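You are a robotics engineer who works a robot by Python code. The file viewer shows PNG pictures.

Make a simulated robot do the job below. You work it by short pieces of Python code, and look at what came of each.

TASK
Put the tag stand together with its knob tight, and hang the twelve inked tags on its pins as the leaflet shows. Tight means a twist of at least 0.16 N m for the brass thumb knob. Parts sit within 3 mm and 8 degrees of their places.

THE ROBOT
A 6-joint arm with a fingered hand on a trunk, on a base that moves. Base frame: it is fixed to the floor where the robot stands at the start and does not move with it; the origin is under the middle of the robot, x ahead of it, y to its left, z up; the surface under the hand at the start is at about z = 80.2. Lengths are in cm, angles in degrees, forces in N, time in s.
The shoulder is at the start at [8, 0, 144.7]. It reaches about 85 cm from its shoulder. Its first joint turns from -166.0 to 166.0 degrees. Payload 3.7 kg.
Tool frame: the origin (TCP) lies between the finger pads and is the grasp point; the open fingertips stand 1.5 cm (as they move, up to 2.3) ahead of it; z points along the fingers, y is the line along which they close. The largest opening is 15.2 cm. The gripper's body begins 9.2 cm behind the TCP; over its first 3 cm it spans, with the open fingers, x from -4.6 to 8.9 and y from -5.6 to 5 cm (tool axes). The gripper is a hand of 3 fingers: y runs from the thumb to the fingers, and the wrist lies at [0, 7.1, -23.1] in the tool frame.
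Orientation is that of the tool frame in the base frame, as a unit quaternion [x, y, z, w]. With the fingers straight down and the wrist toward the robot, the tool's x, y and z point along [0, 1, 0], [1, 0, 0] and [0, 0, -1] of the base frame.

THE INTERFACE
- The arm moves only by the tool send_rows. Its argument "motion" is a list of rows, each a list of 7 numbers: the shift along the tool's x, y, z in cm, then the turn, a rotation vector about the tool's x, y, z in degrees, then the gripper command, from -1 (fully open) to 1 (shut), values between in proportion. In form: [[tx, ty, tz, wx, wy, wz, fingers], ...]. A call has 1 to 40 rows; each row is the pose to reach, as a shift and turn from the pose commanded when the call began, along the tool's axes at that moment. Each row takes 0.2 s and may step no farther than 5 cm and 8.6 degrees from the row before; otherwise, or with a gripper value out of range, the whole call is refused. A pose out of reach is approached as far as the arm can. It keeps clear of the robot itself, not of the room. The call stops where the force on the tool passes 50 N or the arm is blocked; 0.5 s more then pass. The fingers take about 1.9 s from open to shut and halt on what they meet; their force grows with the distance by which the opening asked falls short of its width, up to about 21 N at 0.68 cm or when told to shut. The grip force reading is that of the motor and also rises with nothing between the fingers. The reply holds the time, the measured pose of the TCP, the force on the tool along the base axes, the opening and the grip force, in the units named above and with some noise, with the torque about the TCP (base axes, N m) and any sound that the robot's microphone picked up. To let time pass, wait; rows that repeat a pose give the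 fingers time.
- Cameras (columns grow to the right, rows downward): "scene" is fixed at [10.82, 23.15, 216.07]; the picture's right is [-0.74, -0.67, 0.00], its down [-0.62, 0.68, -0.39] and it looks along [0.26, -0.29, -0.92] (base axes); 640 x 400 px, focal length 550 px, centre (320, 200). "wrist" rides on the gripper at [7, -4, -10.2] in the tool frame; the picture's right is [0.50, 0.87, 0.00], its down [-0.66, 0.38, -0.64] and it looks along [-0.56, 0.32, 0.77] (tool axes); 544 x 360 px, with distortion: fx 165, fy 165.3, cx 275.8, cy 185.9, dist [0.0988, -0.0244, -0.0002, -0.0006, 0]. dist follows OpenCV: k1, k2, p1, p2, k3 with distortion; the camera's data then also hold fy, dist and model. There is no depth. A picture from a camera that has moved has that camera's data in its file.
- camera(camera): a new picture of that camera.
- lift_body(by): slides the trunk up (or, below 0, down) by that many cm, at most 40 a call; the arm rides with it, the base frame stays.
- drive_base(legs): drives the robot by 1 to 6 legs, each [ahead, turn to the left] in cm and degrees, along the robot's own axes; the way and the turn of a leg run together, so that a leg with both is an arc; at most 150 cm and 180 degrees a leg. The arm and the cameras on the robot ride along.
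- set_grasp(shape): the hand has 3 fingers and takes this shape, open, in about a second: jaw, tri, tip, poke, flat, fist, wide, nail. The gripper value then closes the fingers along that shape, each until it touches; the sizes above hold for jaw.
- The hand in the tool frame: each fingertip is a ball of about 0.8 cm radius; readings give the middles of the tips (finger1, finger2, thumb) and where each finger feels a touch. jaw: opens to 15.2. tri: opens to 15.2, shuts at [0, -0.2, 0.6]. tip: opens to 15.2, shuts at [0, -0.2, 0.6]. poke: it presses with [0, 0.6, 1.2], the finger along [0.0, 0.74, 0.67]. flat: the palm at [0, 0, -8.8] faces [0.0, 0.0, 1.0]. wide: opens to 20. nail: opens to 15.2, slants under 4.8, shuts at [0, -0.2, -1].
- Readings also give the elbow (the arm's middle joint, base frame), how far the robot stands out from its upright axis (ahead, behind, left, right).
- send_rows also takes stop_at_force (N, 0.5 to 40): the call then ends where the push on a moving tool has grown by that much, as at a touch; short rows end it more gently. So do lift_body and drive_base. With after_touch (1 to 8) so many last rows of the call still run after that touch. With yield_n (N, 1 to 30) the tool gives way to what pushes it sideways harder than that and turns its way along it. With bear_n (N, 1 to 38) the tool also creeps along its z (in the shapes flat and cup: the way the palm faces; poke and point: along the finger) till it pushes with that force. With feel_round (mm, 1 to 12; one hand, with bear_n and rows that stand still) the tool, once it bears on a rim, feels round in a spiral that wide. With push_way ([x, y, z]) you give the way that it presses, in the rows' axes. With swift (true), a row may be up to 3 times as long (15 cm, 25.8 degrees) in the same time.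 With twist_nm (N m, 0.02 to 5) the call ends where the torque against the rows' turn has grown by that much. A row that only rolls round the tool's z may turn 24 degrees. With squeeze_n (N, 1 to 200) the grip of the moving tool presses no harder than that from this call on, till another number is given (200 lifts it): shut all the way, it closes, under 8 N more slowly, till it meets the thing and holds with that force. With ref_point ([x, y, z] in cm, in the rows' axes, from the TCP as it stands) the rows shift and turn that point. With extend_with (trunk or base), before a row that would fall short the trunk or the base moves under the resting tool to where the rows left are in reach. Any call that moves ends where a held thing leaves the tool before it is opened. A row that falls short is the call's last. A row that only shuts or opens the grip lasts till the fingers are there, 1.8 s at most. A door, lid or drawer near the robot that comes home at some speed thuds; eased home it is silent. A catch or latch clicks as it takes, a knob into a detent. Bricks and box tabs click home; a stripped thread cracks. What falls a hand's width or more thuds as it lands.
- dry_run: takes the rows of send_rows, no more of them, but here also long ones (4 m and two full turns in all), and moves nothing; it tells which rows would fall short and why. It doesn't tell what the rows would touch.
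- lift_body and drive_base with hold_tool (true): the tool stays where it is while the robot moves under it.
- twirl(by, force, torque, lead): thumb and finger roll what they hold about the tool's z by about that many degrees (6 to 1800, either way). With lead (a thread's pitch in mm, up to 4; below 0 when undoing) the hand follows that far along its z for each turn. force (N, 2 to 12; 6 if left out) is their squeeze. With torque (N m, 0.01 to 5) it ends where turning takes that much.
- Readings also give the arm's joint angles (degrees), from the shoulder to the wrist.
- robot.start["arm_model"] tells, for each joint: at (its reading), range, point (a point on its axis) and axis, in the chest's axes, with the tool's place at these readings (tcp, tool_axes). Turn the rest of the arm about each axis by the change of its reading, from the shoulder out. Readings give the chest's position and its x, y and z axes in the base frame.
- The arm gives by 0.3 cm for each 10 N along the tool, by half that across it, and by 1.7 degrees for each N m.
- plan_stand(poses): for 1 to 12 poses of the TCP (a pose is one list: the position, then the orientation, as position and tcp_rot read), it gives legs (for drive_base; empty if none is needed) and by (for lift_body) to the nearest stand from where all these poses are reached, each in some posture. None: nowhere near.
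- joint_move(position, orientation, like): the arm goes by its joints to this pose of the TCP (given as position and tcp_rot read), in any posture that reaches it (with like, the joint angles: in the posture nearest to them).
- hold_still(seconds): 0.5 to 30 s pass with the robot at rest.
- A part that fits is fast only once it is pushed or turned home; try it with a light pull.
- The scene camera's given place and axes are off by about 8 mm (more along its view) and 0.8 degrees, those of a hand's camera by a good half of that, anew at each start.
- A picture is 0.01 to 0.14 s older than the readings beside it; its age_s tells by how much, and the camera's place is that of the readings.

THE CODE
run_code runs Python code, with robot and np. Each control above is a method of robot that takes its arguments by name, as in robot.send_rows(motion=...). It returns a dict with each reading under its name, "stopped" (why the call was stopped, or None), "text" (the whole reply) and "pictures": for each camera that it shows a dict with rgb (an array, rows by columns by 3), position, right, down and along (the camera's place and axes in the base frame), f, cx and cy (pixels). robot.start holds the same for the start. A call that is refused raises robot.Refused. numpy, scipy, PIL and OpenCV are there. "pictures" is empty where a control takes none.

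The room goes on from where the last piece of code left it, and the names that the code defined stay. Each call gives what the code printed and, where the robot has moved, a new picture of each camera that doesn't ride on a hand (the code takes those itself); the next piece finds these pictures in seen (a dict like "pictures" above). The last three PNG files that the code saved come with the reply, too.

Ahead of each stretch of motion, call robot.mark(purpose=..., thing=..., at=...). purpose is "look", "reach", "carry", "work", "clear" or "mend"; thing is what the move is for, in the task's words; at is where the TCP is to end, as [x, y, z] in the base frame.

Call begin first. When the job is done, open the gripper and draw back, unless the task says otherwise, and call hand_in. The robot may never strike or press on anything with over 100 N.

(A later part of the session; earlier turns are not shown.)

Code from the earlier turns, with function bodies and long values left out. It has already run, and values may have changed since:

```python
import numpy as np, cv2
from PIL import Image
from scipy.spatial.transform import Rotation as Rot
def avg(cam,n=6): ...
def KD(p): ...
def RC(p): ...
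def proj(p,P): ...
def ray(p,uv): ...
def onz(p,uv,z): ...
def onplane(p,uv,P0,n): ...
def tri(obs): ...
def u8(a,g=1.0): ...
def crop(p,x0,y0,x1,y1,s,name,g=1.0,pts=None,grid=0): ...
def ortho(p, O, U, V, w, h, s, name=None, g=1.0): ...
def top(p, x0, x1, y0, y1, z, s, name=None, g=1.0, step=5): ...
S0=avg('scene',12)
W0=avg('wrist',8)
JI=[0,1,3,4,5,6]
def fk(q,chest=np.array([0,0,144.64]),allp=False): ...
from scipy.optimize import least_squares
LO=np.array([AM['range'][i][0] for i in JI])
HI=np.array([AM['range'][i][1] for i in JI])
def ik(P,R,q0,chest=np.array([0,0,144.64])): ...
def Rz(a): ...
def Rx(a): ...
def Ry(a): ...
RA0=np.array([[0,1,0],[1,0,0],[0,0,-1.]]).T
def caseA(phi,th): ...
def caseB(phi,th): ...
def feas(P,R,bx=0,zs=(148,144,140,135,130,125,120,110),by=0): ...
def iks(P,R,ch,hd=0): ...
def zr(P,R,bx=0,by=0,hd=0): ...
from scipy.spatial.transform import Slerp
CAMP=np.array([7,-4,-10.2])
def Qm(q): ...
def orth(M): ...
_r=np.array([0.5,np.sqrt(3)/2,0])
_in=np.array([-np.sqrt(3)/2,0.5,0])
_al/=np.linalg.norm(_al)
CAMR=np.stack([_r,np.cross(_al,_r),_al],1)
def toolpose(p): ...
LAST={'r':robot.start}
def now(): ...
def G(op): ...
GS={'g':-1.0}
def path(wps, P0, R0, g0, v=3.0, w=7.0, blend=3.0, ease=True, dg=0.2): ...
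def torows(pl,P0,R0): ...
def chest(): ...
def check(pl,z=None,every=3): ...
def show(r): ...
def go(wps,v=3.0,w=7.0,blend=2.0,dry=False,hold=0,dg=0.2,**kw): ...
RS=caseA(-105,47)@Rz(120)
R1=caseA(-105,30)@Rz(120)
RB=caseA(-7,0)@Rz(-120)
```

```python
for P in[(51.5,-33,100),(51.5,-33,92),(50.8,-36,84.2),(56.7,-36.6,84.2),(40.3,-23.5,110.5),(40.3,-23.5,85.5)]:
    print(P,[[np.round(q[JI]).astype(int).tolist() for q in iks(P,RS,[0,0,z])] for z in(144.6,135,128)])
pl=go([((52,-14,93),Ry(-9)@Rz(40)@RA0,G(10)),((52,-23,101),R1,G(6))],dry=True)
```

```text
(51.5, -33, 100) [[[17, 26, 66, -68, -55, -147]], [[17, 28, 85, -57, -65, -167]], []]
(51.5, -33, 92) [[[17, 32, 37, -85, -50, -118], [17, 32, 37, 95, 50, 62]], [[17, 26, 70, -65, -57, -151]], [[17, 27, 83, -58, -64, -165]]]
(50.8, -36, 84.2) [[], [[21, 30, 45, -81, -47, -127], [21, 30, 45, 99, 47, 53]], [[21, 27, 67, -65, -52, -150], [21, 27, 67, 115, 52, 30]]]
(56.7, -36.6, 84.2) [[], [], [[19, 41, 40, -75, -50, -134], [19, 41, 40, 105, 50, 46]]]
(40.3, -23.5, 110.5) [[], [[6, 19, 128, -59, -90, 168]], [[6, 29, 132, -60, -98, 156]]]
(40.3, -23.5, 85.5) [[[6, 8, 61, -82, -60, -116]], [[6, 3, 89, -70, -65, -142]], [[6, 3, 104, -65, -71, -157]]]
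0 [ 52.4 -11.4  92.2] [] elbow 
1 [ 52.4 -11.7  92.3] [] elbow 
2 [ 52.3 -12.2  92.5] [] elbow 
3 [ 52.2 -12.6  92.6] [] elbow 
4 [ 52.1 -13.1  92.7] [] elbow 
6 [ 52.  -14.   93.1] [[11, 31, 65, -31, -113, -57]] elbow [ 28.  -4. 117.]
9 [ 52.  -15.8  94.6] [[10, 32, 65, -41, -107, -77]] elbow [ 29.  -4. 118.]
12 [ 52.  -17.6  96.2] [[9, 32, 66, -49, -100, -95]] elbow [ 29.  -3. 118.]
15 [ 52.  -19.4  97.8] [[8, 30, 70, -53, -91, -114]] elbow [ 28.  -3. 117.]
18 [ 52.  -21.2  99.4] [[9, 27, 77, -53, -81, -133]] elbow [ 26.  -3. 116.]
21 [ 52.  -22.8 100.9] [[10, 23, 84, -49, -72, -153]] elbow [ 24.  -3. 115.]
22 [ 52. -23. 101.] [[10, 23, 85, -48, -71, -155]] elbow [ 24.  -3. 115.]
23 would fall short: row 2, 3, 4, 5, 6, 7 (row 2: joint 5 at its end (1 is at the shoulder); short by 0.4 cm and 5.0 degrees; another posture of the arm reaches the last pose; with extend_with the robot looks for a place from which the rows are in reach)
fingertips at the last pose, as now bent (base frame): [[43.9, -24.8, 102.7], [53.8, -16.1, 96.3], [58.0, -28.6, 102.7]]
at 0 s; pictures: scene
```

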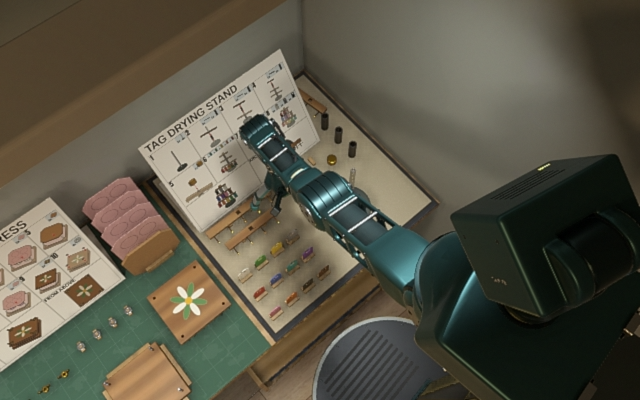

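```python
def js(P,R,z,bx=0,by=0,hd=0):
    s=[q for q in iks(P,R,[bx,by,z],hd) if abs(q[4])<100 and q[5]<0]
    return '%3d,%4d,%4d,%4d'%tuple(s[0][[3,4,5,6]]) if s else '       --        '
for phi in(-105,-115,-125,-135):
    R=caseA(phi,47)@Rz(120); print(phi,np.round(R@[0,7.07,-23.06]))
    for P in[(50.8,-36,84.2),(56.7,-36.6,84.2),(40.3,-23.5,110.5),(40.3,-23.5,100),(40.3,-23.5,85.5)]:
        print('  ',P,[js(P,R,z) for z in(146,142,138,134,130)])
print('bars')
for P in[(62,5,82),(62,5,95),(55.5,4,82),(55.5,0,82),(41.5,-17,107),(41.5,-17,88.3),(41,-24,107),(41,-24,95)]:
    print('  ',P,[js(P,RB,z) for z in(146,142,138,134,130)])
for tx in(-8,-14,-20):
  for a in (10,20,30):
    print(tx,a,js((52,-13,92.3),Ry(tx)@Rz(a)@RA0,144.6),js((52,-13,92.3),Ry(tx*a/30)@Rz(a)@RA0,144.6))
```

```text
-105 [-1. 20. 13.]
   (50.8, -36, 84.2) ['       --        ', '       --        ', ' 24, -94, -46,-107', ' 49, -77, -47,-131', ' 62, -68, -50,-144']
   (56.7, -36.6, 84.2) ['       --        ', '       --        ', '       --        ', '       --        ', ' 29, -81, -48,-124']
   (40.3, -23.5, 110.5) ['115, -61, -78,-170', '       --        ', '       --        ', '128, -59, -91, 166', '131, -59, -95, 159']
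   (40.3, -23.5, 100) [' 97, -67, -68,-149', '104, -64, -71,-158', '111, -62, -75,-166', '       --        ', '       --        ']
   (40.3, -23.5, 85.5) [' 54, -84, -59,-111', ' 69, -78, -60,-124', ' 81, -73, -63,-134', ' 91, -69, -66,-144', '100, -66, -69,-152']
-115 [ 3. 20. 13.]
   (50.8, -36, 84.2) ['       --        ', '       --        ', '       --        ', ' 23, -85, -56,-113', ' 47, -74, -59,-132']
   (56.7, -36.6, 84.2) ['       --        ', '       --        ', '       --        ', '       --        ', '       --        ']
   (40.3, -23.5, 110.5) ['108, -67, -85,-165', '       --        ', '       --        ', '       --        ', '122, -68, -97, 165']
   (40.3, -23.5, 100) [' 89, -70, -77,-144', ' 97, -69, -80,-152', '104, -67, -83,-160', '110, -67, -86,-168', '       --        ']
   (40.3, -23.5, 85.5) [' 41, -82, -68,-105', ' 60, -77, -70,-119', ' 73, -74, -72,-129', ' 83, -71, -75,-138', ' 92, -69, -78,-147']
-125 [ 6. 19. 13.]
   (50.8, -36, 84.2) ['       --        ', '       --        ', '       --        ', '       --        ', '       --        ']
   (56.7, -36.6, 84.2) ['       --        ', '       --        ', '       --        ', '       --        ', '       --        ']
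   (40.3, -23.5, 110.5) [' 99, -72, -91,-159', '105, -72, -94,-167', '       --        ', '       --        ', '114, -75,-100, 171']
   (40.3, -23.5, 100) [' 81, -72, -85,-139', ' 89, -72, -87,-147', ' 96, -72, -90,-155', '101, -72, -92,-162', '106, -72, -95,-170']
   (40.3, -23.5, 85.5) ['       --        ', ' 48, -76, -77,-112', ' 63, -74, -80,-124', ' 75, -73, -83,-133', ' 84, -72, -86,-142']
-135 [ 9. 18. 13.]
   (50.8, -36, 84.2) ['       --        ', '       --        ', '       --        ', '       --        ', '       --        ']
   (56.7, -36.6, 84.2) ['       --        ', '       --        ', '       --        ', '       --        ', '       --        ']
   (40.3, -23.5, 110.5) [' 91, -75, -98,-154', ' 96, -76,-100,-161', '100, -78,-101,-169', '       --        ', '       --        ']
   (40.3, -23.5, 100) [' 71, -73, -92,-133', ' 80, -73, -94,-141', ' 87, -74, -97,-149', ' 93, -75, -99,-157', ' 98, -77,-100,-164']
   (40.3, -23.5, 85.5) ['       --        ', ' 26, -74, -83,-101', ' 51, -73, -87,-117', ' 64, -73, -90,-127', ' 74, -73, -93,-136']
bars
   (62, 5, 82) ['       --        ', '       --        ', '       --        ', ' 31, -40, -75, -90', ' 47, -39, -84, -98']
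   (62, 5, 95) [' 36, -40, -77, -93', ' 49, -39, -86,-100', ' 58, -39, -92,-105', ' 64, -39, -98,-110', ' 69, -40,-103,-114']
   (55.5, 4, 82) ['       --        ', ' 41, -41, -72, -87', ' 56, -39, -81, -95', ' 67, -39, -88,-101', ' 75, -39, -94,-106']
   (55.5, 0, 82) ['       --        ', ' 45, -41, -70, -92', ' 59, -39, -78, -99', ' 69, -38, -86,-105', ' 77, -38, -92,-111']
   (41.5, -17, 107) ['121, -29,-104,-147', '125, -31,-111,-152', '       --        ', '       --        ', '       --        ']
   (41.5, -17, 88.3) [' 91, -30, -69,-127', ' 99, -29, -76,-132', '106, -28, -84,-136', '113, -28, -91,-140', '118, -29, -99,-144']
   (41, -24, 107) ['116, -23, -99,-153', '119, -23,-106,-157', '122, -24,-113,-160', '       --        ', '       --        ']
   (41, -24, 95) [' 99, -23, -76,-144', '106, -22, -83,-147', '111, -22, -91,-150', '116, -23, -99,-153', '119, -23,-106,-157']
-8 10        --                --        
-8 20        --                --        
-8 30        --                --        
-14 10        --                --        
-14 20        --                --        
-14 30  70, -25,-113, -46  70, -25,-113, -46
-20 10        --                --        
-20 20  76, -18,-113, -37        --        
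-20 30  77, -23,-110, -45  77, -23,-110, -45
at 0 s; pictures: none, as the robot has not moved
```

```python
def jwps(P,R,g,n=6,q0=None,g0=None):
    c,h=chest(); P0,R0=now()
    q0=np.array(LAST['r']['joint angles'],float) if q0 is None else q0
    s=iks(P,R,c,h); q1=min(s,key=lambda q:np.abs(q-q0).sum())
    def f(q):
        p,r=fk(q,np.array([0,0,c[2]])); return Rz(h)@p+np.array([c[0],c[1],0]),Rz(h)@orth(r)
    pa,ra=f(q0); g0=GS['g'] if g0 is None else g0
    o=[]
    for t in np.linspace(0,1,n+1)[1:-1]:
        p,r=f(q0+(q1-q0)*t); o.append((p+(P0-pa)*(1-t),r,g0+(g-g0)*t))
    return o+[(np.array(P,float),R,g)]
wp=jwps((52,-24,101),caseA(-105,36)@Rz(120),G(6))
pl=go(wp,dry=True)
for P,R,g in pl[::2]: print(np.round(P,1),'cam',np.round(P+R@CAMP,1),'z',np.round(R[:,2],2))
```

```text
0 [ 52.6 -11.2  92.1] [[12, 49, 27, -9, -115, -15]] elbow [ 35.  -6. 125.]
3 [ 54.8 -11.2  91.5] [[12, 45, 35, -16, -109, -33]] elbow [ 34.  -5. 123.]
6 [ 56.  -11.3  91.3] [[11, 42, 42, -22, -103, -52]] elbow [ 33.  -5. 122.]
9 [ 56.2 -12.2  91.6] [[11, 38, 49, -29, -96, -71]] elbow [ 32.  -5. 120.]
12 [ 55.6 -13.8  92.3] [[10, 35, 57, -35, -90, -90]] elbow [ 30.  -4. 119.]
15 [ 54.6 -16.2  93.6] [[10, 31, 64, -41, -84, -109]] elbow [ 28.  -4. 117.]
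18 [ 53.5 -19.5  96. ] [[9, 28, 71, -47, -78, -128]] elbow [ 27.  -3. 116.]
21 [ 52.4 -22.9  99.7] [[9, 25, 78, -54, -72, -146]] elbow [ 25.  -3. 115.]
23 [ 52. -24. 101.] [[9, 23, 81, -55, -69, -152]] elbow [ 24.  -3. 115.]
24 every row is in reach
fingertips at the last pose, as now bent (base frame): [[44.0, -25.6, 103.1], [53.7, -17.6, 95.6], [58.1, -29.4, 103.1]]
[ 52.6 -11.2  92.1] cam [ 48.3  -4.4 102.3] z [ 0.01  0.01 -1.  ]
[ 54.  -11.2  91.7] cam [ 47.8  -5.7 101.8] z [ 0.08  0.05 -1.  ]
[ 55.3 -11.2  91.4] cam [ 47.4  -7.6 101. ] z [ 0.13  0.1  -0.99]
[ 56.  -11.3  91.3] cam [ 47.1  -9.8 100.7] z [ 0.14  0.13 -0.98]
[ 56.3 -11.8  91.5] cam [ 47.  -12.2 100.6] z [ 0.13  0.15 -0.98]
[ 56.1 -12.6  91.7] cam [ 47.2 -14.8 101. ] z [ 0.09  0.13 -0.99]
[ 55.6 -13.8  92.3] cam [ 47.7 -17.3 101.9] z [ 0.04  0.08 -1.  ]
[ 55.  -15.3  93.1] cam [ 48.3 -19.7 103.4] z [-0.02  0.   -1.  ]
[ 54.2 -17.3  94.4] cam [ 49.2 -21.7 105.5] z [-0.07 -0.12 -0.99]
[ 53.5 -19.5  96. ] cam [ 50.1 -23.2 108. ] z [-0.11 -0.26 -0.96]
[ 52.7 -21.7  98.4] cam [ 51.1 -24.  111.1] z [-0.14 -0.41 -0.9 ]
[ 52.1 -23.7 100.7] cam [ 51.7 -24.5 113.6] z [-0.15 -0.55 -0.82]
at 0 s; pictures: scene
```

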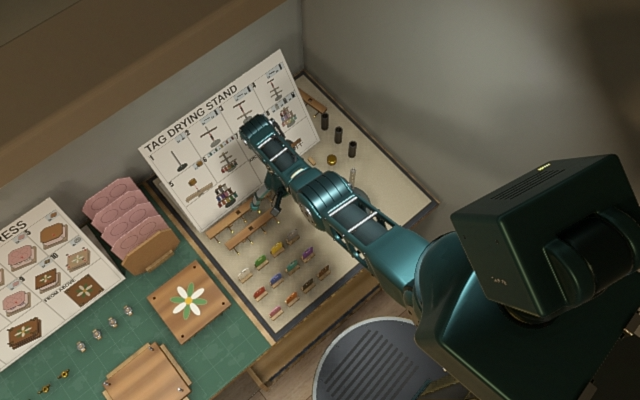

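```python
PIC={'W0':W0,'S0':S0}; W0['tips']=np.array(robot.start['fingertips'])
def snap(name,n=4,save=True,g=0.75):
    p=avg('wrist',n); p['tips']=np.array(LAST['r']['fingertips']); PIC[name]=p
    if save: crop(p,0,0,544,360,3,name+'.png',g=g,grid=20)
    return p
robot.mark(purpose='reach',thing='first sleeve',at=[50.8,-36,84.2])
go(wp[:4],w=7.8); snap('W1')
go(wp[4:],w=7.8); snap('W2')
```

```text
stopped None | P [ 54.75 -15.49  93.21] z [-0.026 -0.018 -0.999] F [-0.1, -1.7, 0.7] M [0.0, -0.01, 0.0] op 8.18 gf 0.1 q [9.8, 31.7, 0.0, 63.3, -39.6, -84.9, -106.1] chest [0.0, -0.06, 144.64]
   fingertips: [[4.01, 2.25, 0.58], [-4.0, 2.27, 0.59], [0.02, -5.11, 0.62]] | joints allow a turn about the tool's z of: [50.0, -60.0]
stopped None | P [ 52.06 -24.08 100.98] z [-0.151 -0.569 -0.808] F [-0.5, 0.0, -0.2] M [0.03, 0.02, 0.05] op 5.88 gf 0.0 q [8.8, 23.2, 0.0, 80.9, -55.2, -68.9, -152.4] chest [-0.01, -0.07, 144.64]
   fingertips: [[3.16, 1.86, 0.56], [-3.17, 1.81, 0.56], [-0.05, -3.85, 0.61]] | joints allow a turn about the tool's z of: [100.0, -10.0]
at 6 s; pictures: scene, W1.png, W2.png
```

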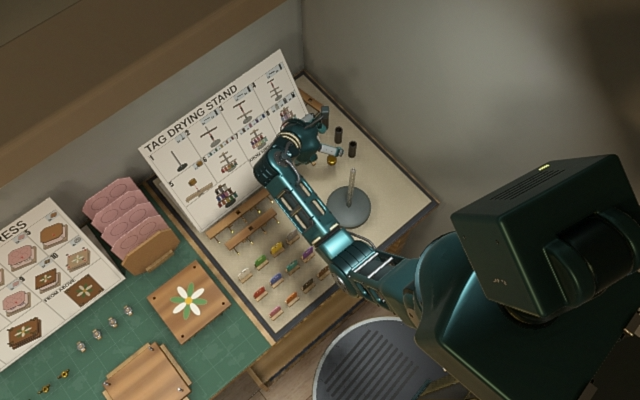

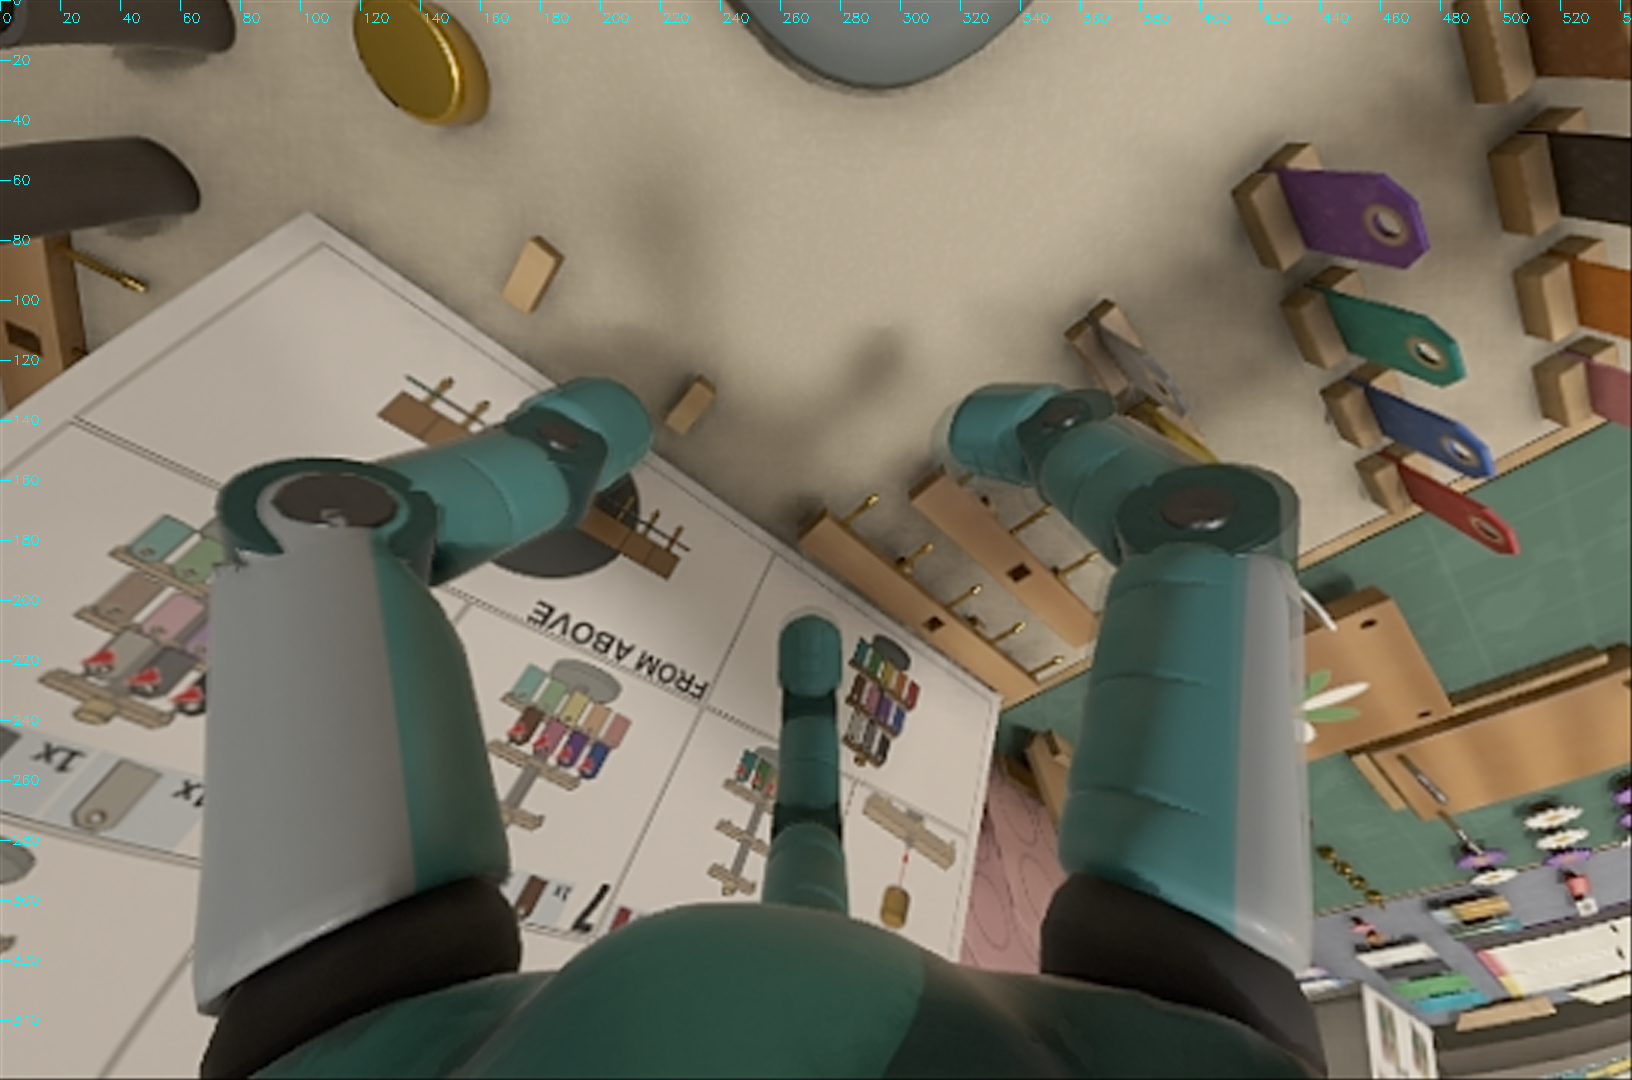

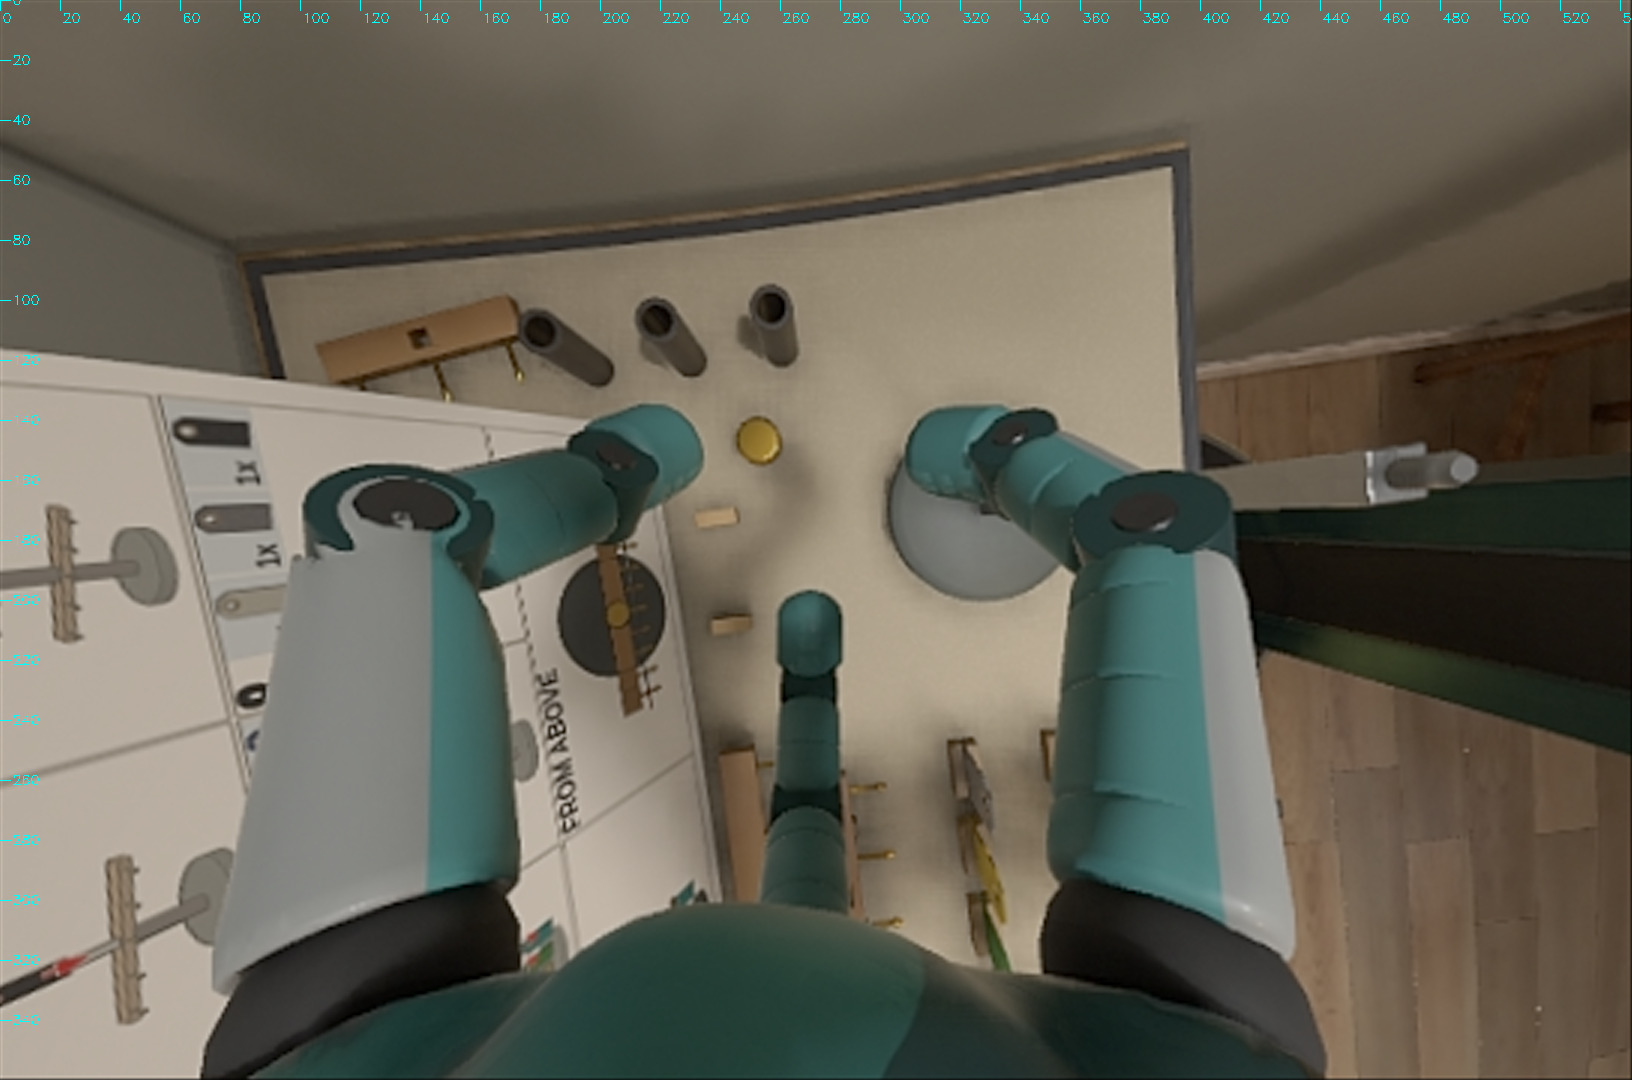

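```python
W1=PIC['W1'];W2=PIC['W2']; S1=avg('scene',12); PIC['S1']=S1
A=tri([(W0,(334.5,170)),(W1,(258.5,184.5)),(W2,(231,252))]);print(A)
B=tri([(W0,(256,231)),(W1,(103,70.5))]);print(B)
C=tri([(W1,(234,235)),(W2,(188,281))]);print(C)
D=tri([(W0,(299.5,226)),(W2,(206,204))]);print(D)
LU=np.array([-0.118,-0.993,0]); 
LN=np.array([0.993,-0.118,0])
t=C[0]-A[0]; print(np.degrees(np.arctan2(t@LN,t[2])))
LV=-(LN*np.sin(np.radians(35))+np.array([0,0,np.cos(np.radians(35))]))
LO_=A[0]-LU*22-LV*28
ims=[ortho(p,LO_,LU,LV,45,30,16,g=0.8) for p in(W0,W1,W2,S1)]
Image.fromarray(np.vstack([np.hstack(ims[:2]),np.hstack(ims[2:])])).save('l.png')
```

```text
(array([ 64.01402526, -12.27594206,  81.56503274]), [array([3.6, 1.5]), array([ 0.6, -0.3]), array([ 2. , -2.2])])
(array([ 60.63071877, -33.49408896,  80.98064525]), [array([1.4, 1.3]), array([ 1.8, -3.5])])
(array([ 68.70861366, -12.6877397 ,  89.14908659]), [array([0.9, 0.9]), array([-0. , -1.5])])
(array([ 64.50016   , -22.85466961,  84.94729603]), [array([2.9, 1.3]), array([ 2.8, -1.9])])
31.843666479184083
at 6 s; pictures: l.png
```

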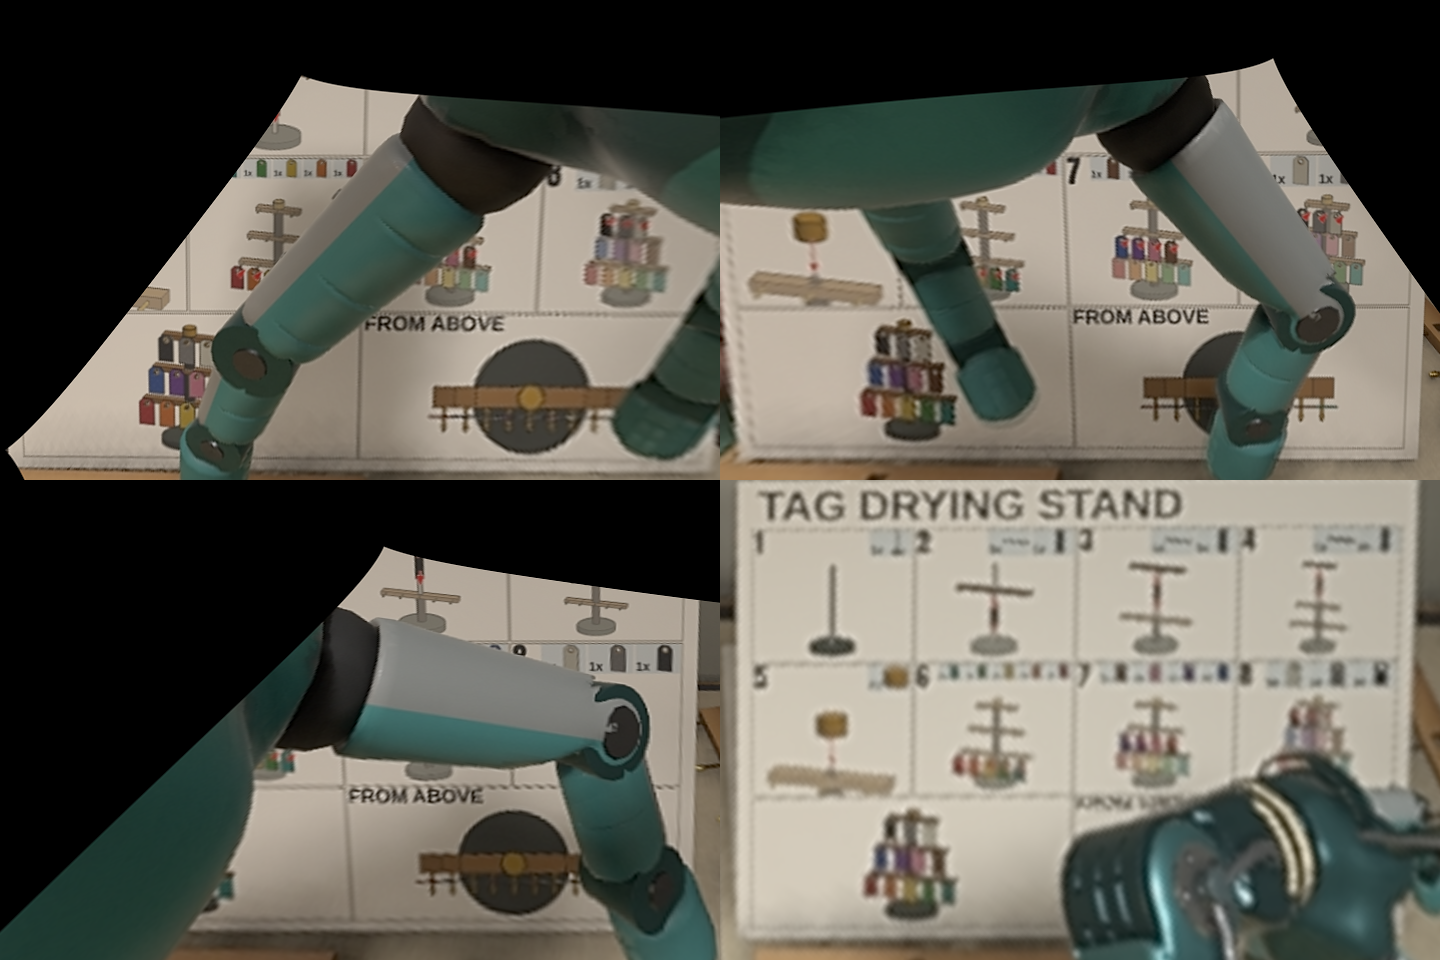

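```python
def zoomgrid(items,name,r=14,s=9,g=0.7,cols=6):
    tiles=[]
    for it in items:
        p,uv=it[0],it[1]
        x0,y0=round(uv[0])-r,round(uv[1])-r
        o=crop(p,x0,y0,x0+2*r,y0+2*r,s,None,g=g)
        c=(int(round((uv[0]-x0)*s)),int(round((uv[1]-y0)*s)))
        cv2.drawMarker(o,c,(0,255,255),cv2.MARKER_CROSS,9,1)
        cv2.putText(o,'%s %.1f,%.1f'%(it[2] if len(it)>2 else '',uv[0],uv[1]),(2,12),0,0.42,(255,0,0),1)
        tiles.append(o)
    while len(tiles)%cols: tiles.append(np.zeros_like(tiles[0]))
    Image.fromarray(np.vstack([np.hstack(tiles[i:i+cols]) for i in range(0,len(tiles),cols)])).save(name)
def gray(o): return cv2.cvtColor(o,cv2.COLOR_RGB2GRAY).astype(np.float32)
def handmask(o):
    f=o.astype(float); return ((f[...,1]>f[...,0]+12)&(f[...,2]>f[...,0]+5))|(f.sum(2)<10)
def match(pa,pb,O,U,V,w,h,s=16,half=20,srch=18,thr=0.85,blur=1.0,mind=14):
    a=ortho(pa,O,U,V,w,h,s,g=0.8);b=ortho(pb,O,U,V,w,h,s,g=0.8)
    ga=cv2.GaussianBlur(gray(a),(0,0),blur);gb=cv2.GaussianBlur(gray(b),(0,0),blur)
    m=cv2.morphologyEx(handmask(a).astype(np.uint8),cv2.MORPH_OPEN,np.ones((15,15))); m=cv2.dilate(m,np.ones((2*half+5,2*half+5)))
    cs=cv2.goodFeaturesToTrack(ga,200,0.005,mind,mask=(1-m).astype(np.uint8),blockSize=15)
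    out=[]
    for x,y in (cs.reshape(-1,2).astype(int) if cs is not None else []):
        k=half+srch
        if x<k or y<k or x+k>=ga.shape[1] or y+k>=ga.shape[0]: continue
        r=cv2.matchTemplate(gb[y-k:y+k+1,x-k:x+k+1],ga[y-half:y+half+1,x-half:x+half+1],cv2.TM_CCOEFF_NORMED)
        j,i=np.unravel_index(r.argmax(),r.shape)
        if r[j,i]<thr or not(0<i<2*srch and 0<j<2*srch): continue
        hx=r[j,i-1]-2*r[j,i]+r[j,i+1];hy=r[j-1,i]-2*r[j,i]+r[j+1,i]
        if max(hx,hy)>-0.004: continue
        dx=i-srch-0.5*(r[j,i+1]-r[j,i-1])/hx; dy=j-srch-0.5*(r[j+1,i]-r[j-1,i])/hy
        out.append((proj(pa,O+U*x/s+V*y/s),proj(pb,O+U*(x+dx)/s+V*(y+dy)/s)))
    return out
CAL={'w':np.zeros(6),'s':np.zeros(6)}
def cal(p,x=None):
    p=p.get('raw',p); k='w' if 'dist' in p else 's'
    x=CAL[k] if x is None else x
    R=orth(RC(p)); q=dict(p); q['raw']=p
    q['position']=p['position']+R@x[:3]; R=R@Rot.from_rotvec(np.radians(x[3:6])).as_matrix()
    q['right'],q['down'],q['along']=R.T; return q
LM=[]
for a,b in[('W0','W1'),('W0','W2'),('W1','W2'),('W0','S1'),('W1','S1'),('W2','S1')]:
    m=match(PIC[a],PIC[b],LO_,LU,LV,45,30,blur=2.0 if b=='S1' else 1.2,srch=24 if b=='S1' else 16); print(a,b,len(m)); LM+=[(a,b,u,v) for u,v in m]
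PT={'knob':{'W0':(229.7,218.8),'W1':(136,17.5),'W2':(252.8,147),'S1':(331.4,157.8)},
 's1':{'W0':(197,252.3),'W2':(257,101.2),'S1':(352.6,143.6)},
 's2':{'W0':(227.3,261.3),'W2':(218.5,105.5),'S1':(338.2,129.4)},
 's3':{'W0':(252.7,269.2),'W2':(179.5,109.5)},
 'b1':{'W0':(280.8,189.3),'W1':(229.5,134.5),'W2':(243,208.5)},
 'b2':{'W0':(257,211.5),'W1':(175.8,91.2),'W2':(238.7,172)},
 'h4':{'W0':(368.5,48.3),'W1':(339.6,191),'S1':(250.2,227.8)},
 'h5':{'W1':(311,208),'S1':(237.7,211.7)},
 'h3':{'W1':(7.5,112.5),'W2':(139.8,112.4),'S1':(309.8,99.5)},
 'mat':{'W0':(35,187),'W2':(390.5,55.5),'S1':(431,200.7)}}
zoomgrid([(PIC[v],uv,k+v) for k in PT for v,uv in PT[k].items()],'z.png')
```

```text
W0 W1 28
W0 W2 5
W1 W2 20
W0 S1 24
W1 S1 48
W2 S1 21
at 6 s; pictures: z.png
```

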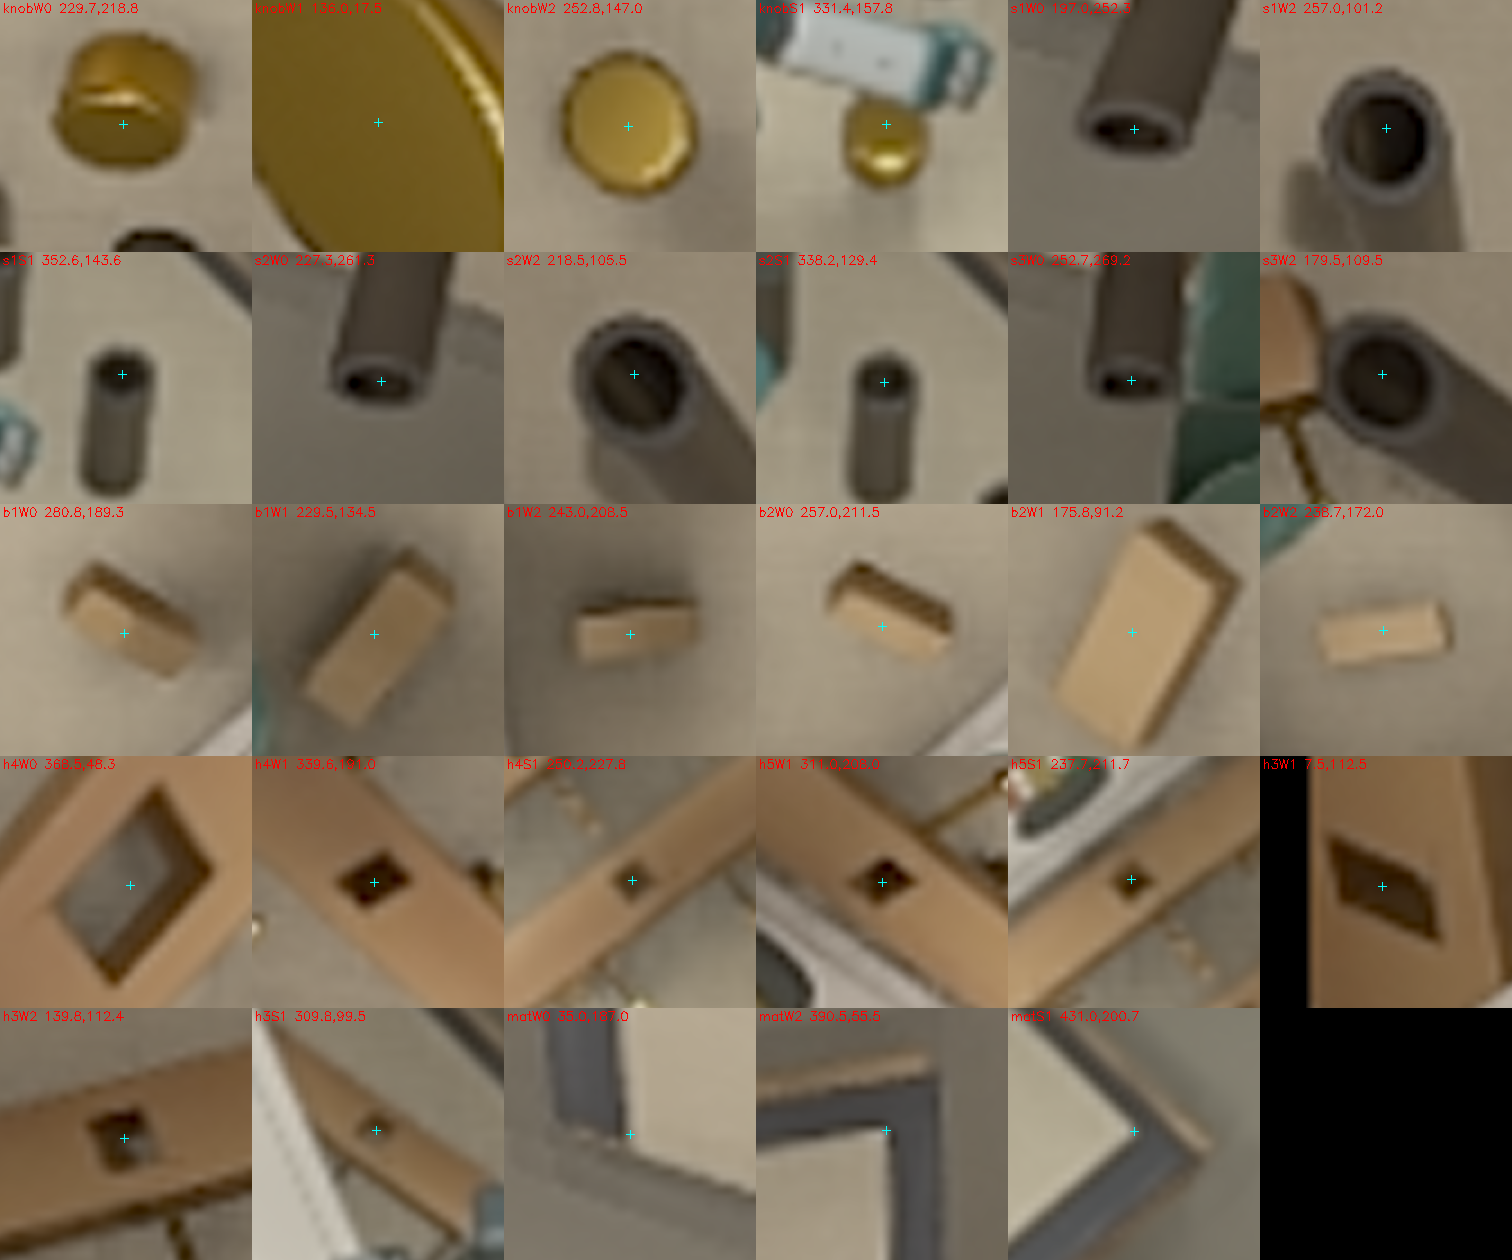

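```python
PT['knob']={'W0':(229.5,220.2),'W2':(252.8,146.8)}
PT['s1']={'W0':(196.9,252.6),'W2':(256.7,101.9),'S1':(352.7,143.6)}
PT['s2']={'W0':(227.1,261.5),'W2':(218.4,106.3),'S1':(338.2,129.3)}
PT['s3']={'W0':(252.7,269.3),'W2':(179.6,110.1)}
PT['b1']={'W0':(281.2,189.9),'W1':(229.6,135.5),'W2':(243.4,208.5)}
PT['b2']={'W0':(257.6,211.7),'W1':(176.3,91.6),'W2':(238.6,172.4)}
PT['h4']={'W0':(368.8,48.3),'W1':(339.6,190.6),'S1':(250.3,227.9)}
PT['h5']={'W1':(311.1,207.9),'S1':(237.7,212)}
PT['h3']={'W1':(7.8,112.8),'W2':(139.6,112.5),'S1':(309.8,99.5)}
PT['mat']={'W0':(34.6,188.3),'W2':(390.5,55.3),'S1':(430.8,200.5)}
def rays(p,uv):
    K,D=KD(p); uv=np.asarray(uv,float).reshape(-1,2)
    xd=(uv[:,0]-K[0,2])/K[0,0]; yd=(uv[:,1]-K[1,2])/K[1,1]; x,y=xd,yd
    for i in range(30):
        r2=x*x+y*y; f=1+D[0]*r2+D[1]*r2*r2
        x=(xd-2*D[2]*x*y-D[3]*(r2+2*x*x))/f; y=(yd-D[2]*(r2+2*y*y)-2*D[3]*x*y)/f
    d=np.stack([x,y,np.ones_like(x)],1)@RC(p).T; return d/np.linalg.norm(d,axis=1)[:,None]
def bundle(extra=None,verbose=True):
    names=list(PT); groups={}
    for a,b,u,v in LM: groups.setdefault((a,b),[]).append((u,v))
    groups={k:np.array(v) for k,v in groups.items()}
    X0=np.array([tri([(cal(PIC[v]),uv) for v,uv in PT[k].items()])[0] for k in names])
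    def f(x,det=False):
        C={k:cal(p,x[:6] if 'dist' in p else x[6:12]) for k,p in PIC.items()}
        n=Rz(x[12])@np.array([np.cos(np.radians(x[13])),0,-np.sin(np.radians(x[13]))]); P0=np.array([x[14],-12.3,81.2])
        res=[];d={}
        for (a,b),m in groups.items():
            r=rays(C[a],m[:,0]); X=C[a]['position']+r*(((P0-C[a]['position'])@n)/(r@n))[:,None]
            e=proj(C[b],X)-m[:,1]; res.append(e.ravel()/0.3); d[a+b]=np.round(np.median(np.abs(e)),2)
        X=x[15:].reshape(-1,3)
        for k,Xk in zip(names,X):
            es=[proj(C[v],Xk)-uv for v,uv in PT[k].items()]; res+=[e/0.3 for e in es]; d[k]=(np.round(Xk,2).tolist(),np.round(es,1).tolist())
        res.append(x[:12]/np.array([.4,.4,.5,.6,.6,.6,.8,.8,1.5,.8,.8,.8]))
        if extra: res.append(extra(x[:6]))
        return d if det else np.concatenate(res)
    s=least_squares(f,np.r_[CAL['w'],CAL['s'],-6.8,35,64,X0.ravel()],loss='soft_l1')
    CAL['w']=s.x[:6];CAL['s']=s.x[6:12]
    sd=np.sqrt(np.diag(np.linalg.inv(s.jac.T@s.jac)))
    print(np.round(s.x[:15],3),'\nsd',np.round(sd[:15],3))
    if verbose:
        for k,v in f(s.x,True).items(): print(k,v)
    return s
s=bundle()
```

```text
[ 2.8500e-01  1.5200e-01 -1.0000e-03 -3.0900e-01  8.2500e-01 -4.3800e-01
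 -1.0000e-01 -4.0000e-03 -1.2220e+00 -1.5300e-01  1.8300e-01  3.5000e-02
 -6.6310e+00  2.9969e+01  6.2740e+01] 
sd [0.038 0.081 0.022 0.044 0.059 0.042 0.511 0.434 0.746 0.172 0.199 0.064
 0.091 0.155 0.157]
W0W1 0.14
W0W2 0.07
W1W2 0.06
W0S1 0.07
W1S1 0.11
W2S1 0.08
knob ([54.2, -29.94, 83.04], [[-0.3, -0.1], [-0.3, 0.1]])
s1 ([51.43, -35.39, 87.32], [[-0.0, -0.0], [0.0, 0.0], [-0.0, -0.2]])
s2 ([57.19, -36.11, 87.33], [[0.2, 0.0], [0.2, 0.0], [0.1, -0.2]])
s3 ([62.88, -36.85, 87.3], [[0.1, 0.0], [0.1, -0.0]])
b1 ([58.96, -19.31, 82.2], [[0.1, -0.0], [0.0, 0.2], [0.3, -0.6]])
b2 ([58.03, -26.12, 82.16], [[-0.0, -0.2], [-0.3, 0.1], [0.3, 0.1]])
h4 ([56.27, -0.72, 83.03], [[-0.1, -0.1], [-0.1, 0.2], [0.1, -0.0]])
h5 ([61.86, -1.63, 83.09], [[0.0, -0.0], [-0.0, -0.1]])
h3 ([71.68, -40.22, 82.22], [[-0.1, -0.2], [-0.1, 0.2], [-0.4, 0.1]])
mat ([26.39, -39.08, 81.23], [[0.0, 0.1], [0.1, 0.2], [0.2, -0.0]])
at 6 s; pictures: none, as the robot has not moved
```

```python
def circ(c,r,n=(0,0,1),k=40):
    n=np.array(n,float);n/=np.linalg.norm(n); a=np.cross(n,[1,0,0] if abs(n[0])<.9 else[0,1,0]);a/=np.linalg.norm(a);b=np.cross(n,a)
    t=np.linspace(0,2*np.pi,k,endpoint=False); return np.array(c)+r*(np.cos(t)[:,None]*a+np.sin(t)[:,None]*b)
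def tipsil(p,r=0.8):
    P,R=toolpose(p.get('raw',p)); T=p['tips']@R.T+P
    return np.vstack([circ(t,r,t-p['position'],24) for t in T])
W2c=cal(W2);W1c=cal(W1);W0c=cal(W0)
crop(W2c,80,110,440,320,4.5,'c.png',g=0.7,pts=tipsil(W2c),grid=10)
crop(W0c,60,80,460,320,4,'c2.png',g=0.7,pts=tipsil(W0c),grid=10)
o1=crop(W2c,435,135,505,180,14,None,g=0.8,grid=10); o2=crop(S1,325,160,375,235,8.4,None,grid=10)
Image.fromarray(np.hstack([o1,o2[:630]])).save('c3.png')
```

```text
at 6 s; pictures: c.png, c2.png, c3.png
```

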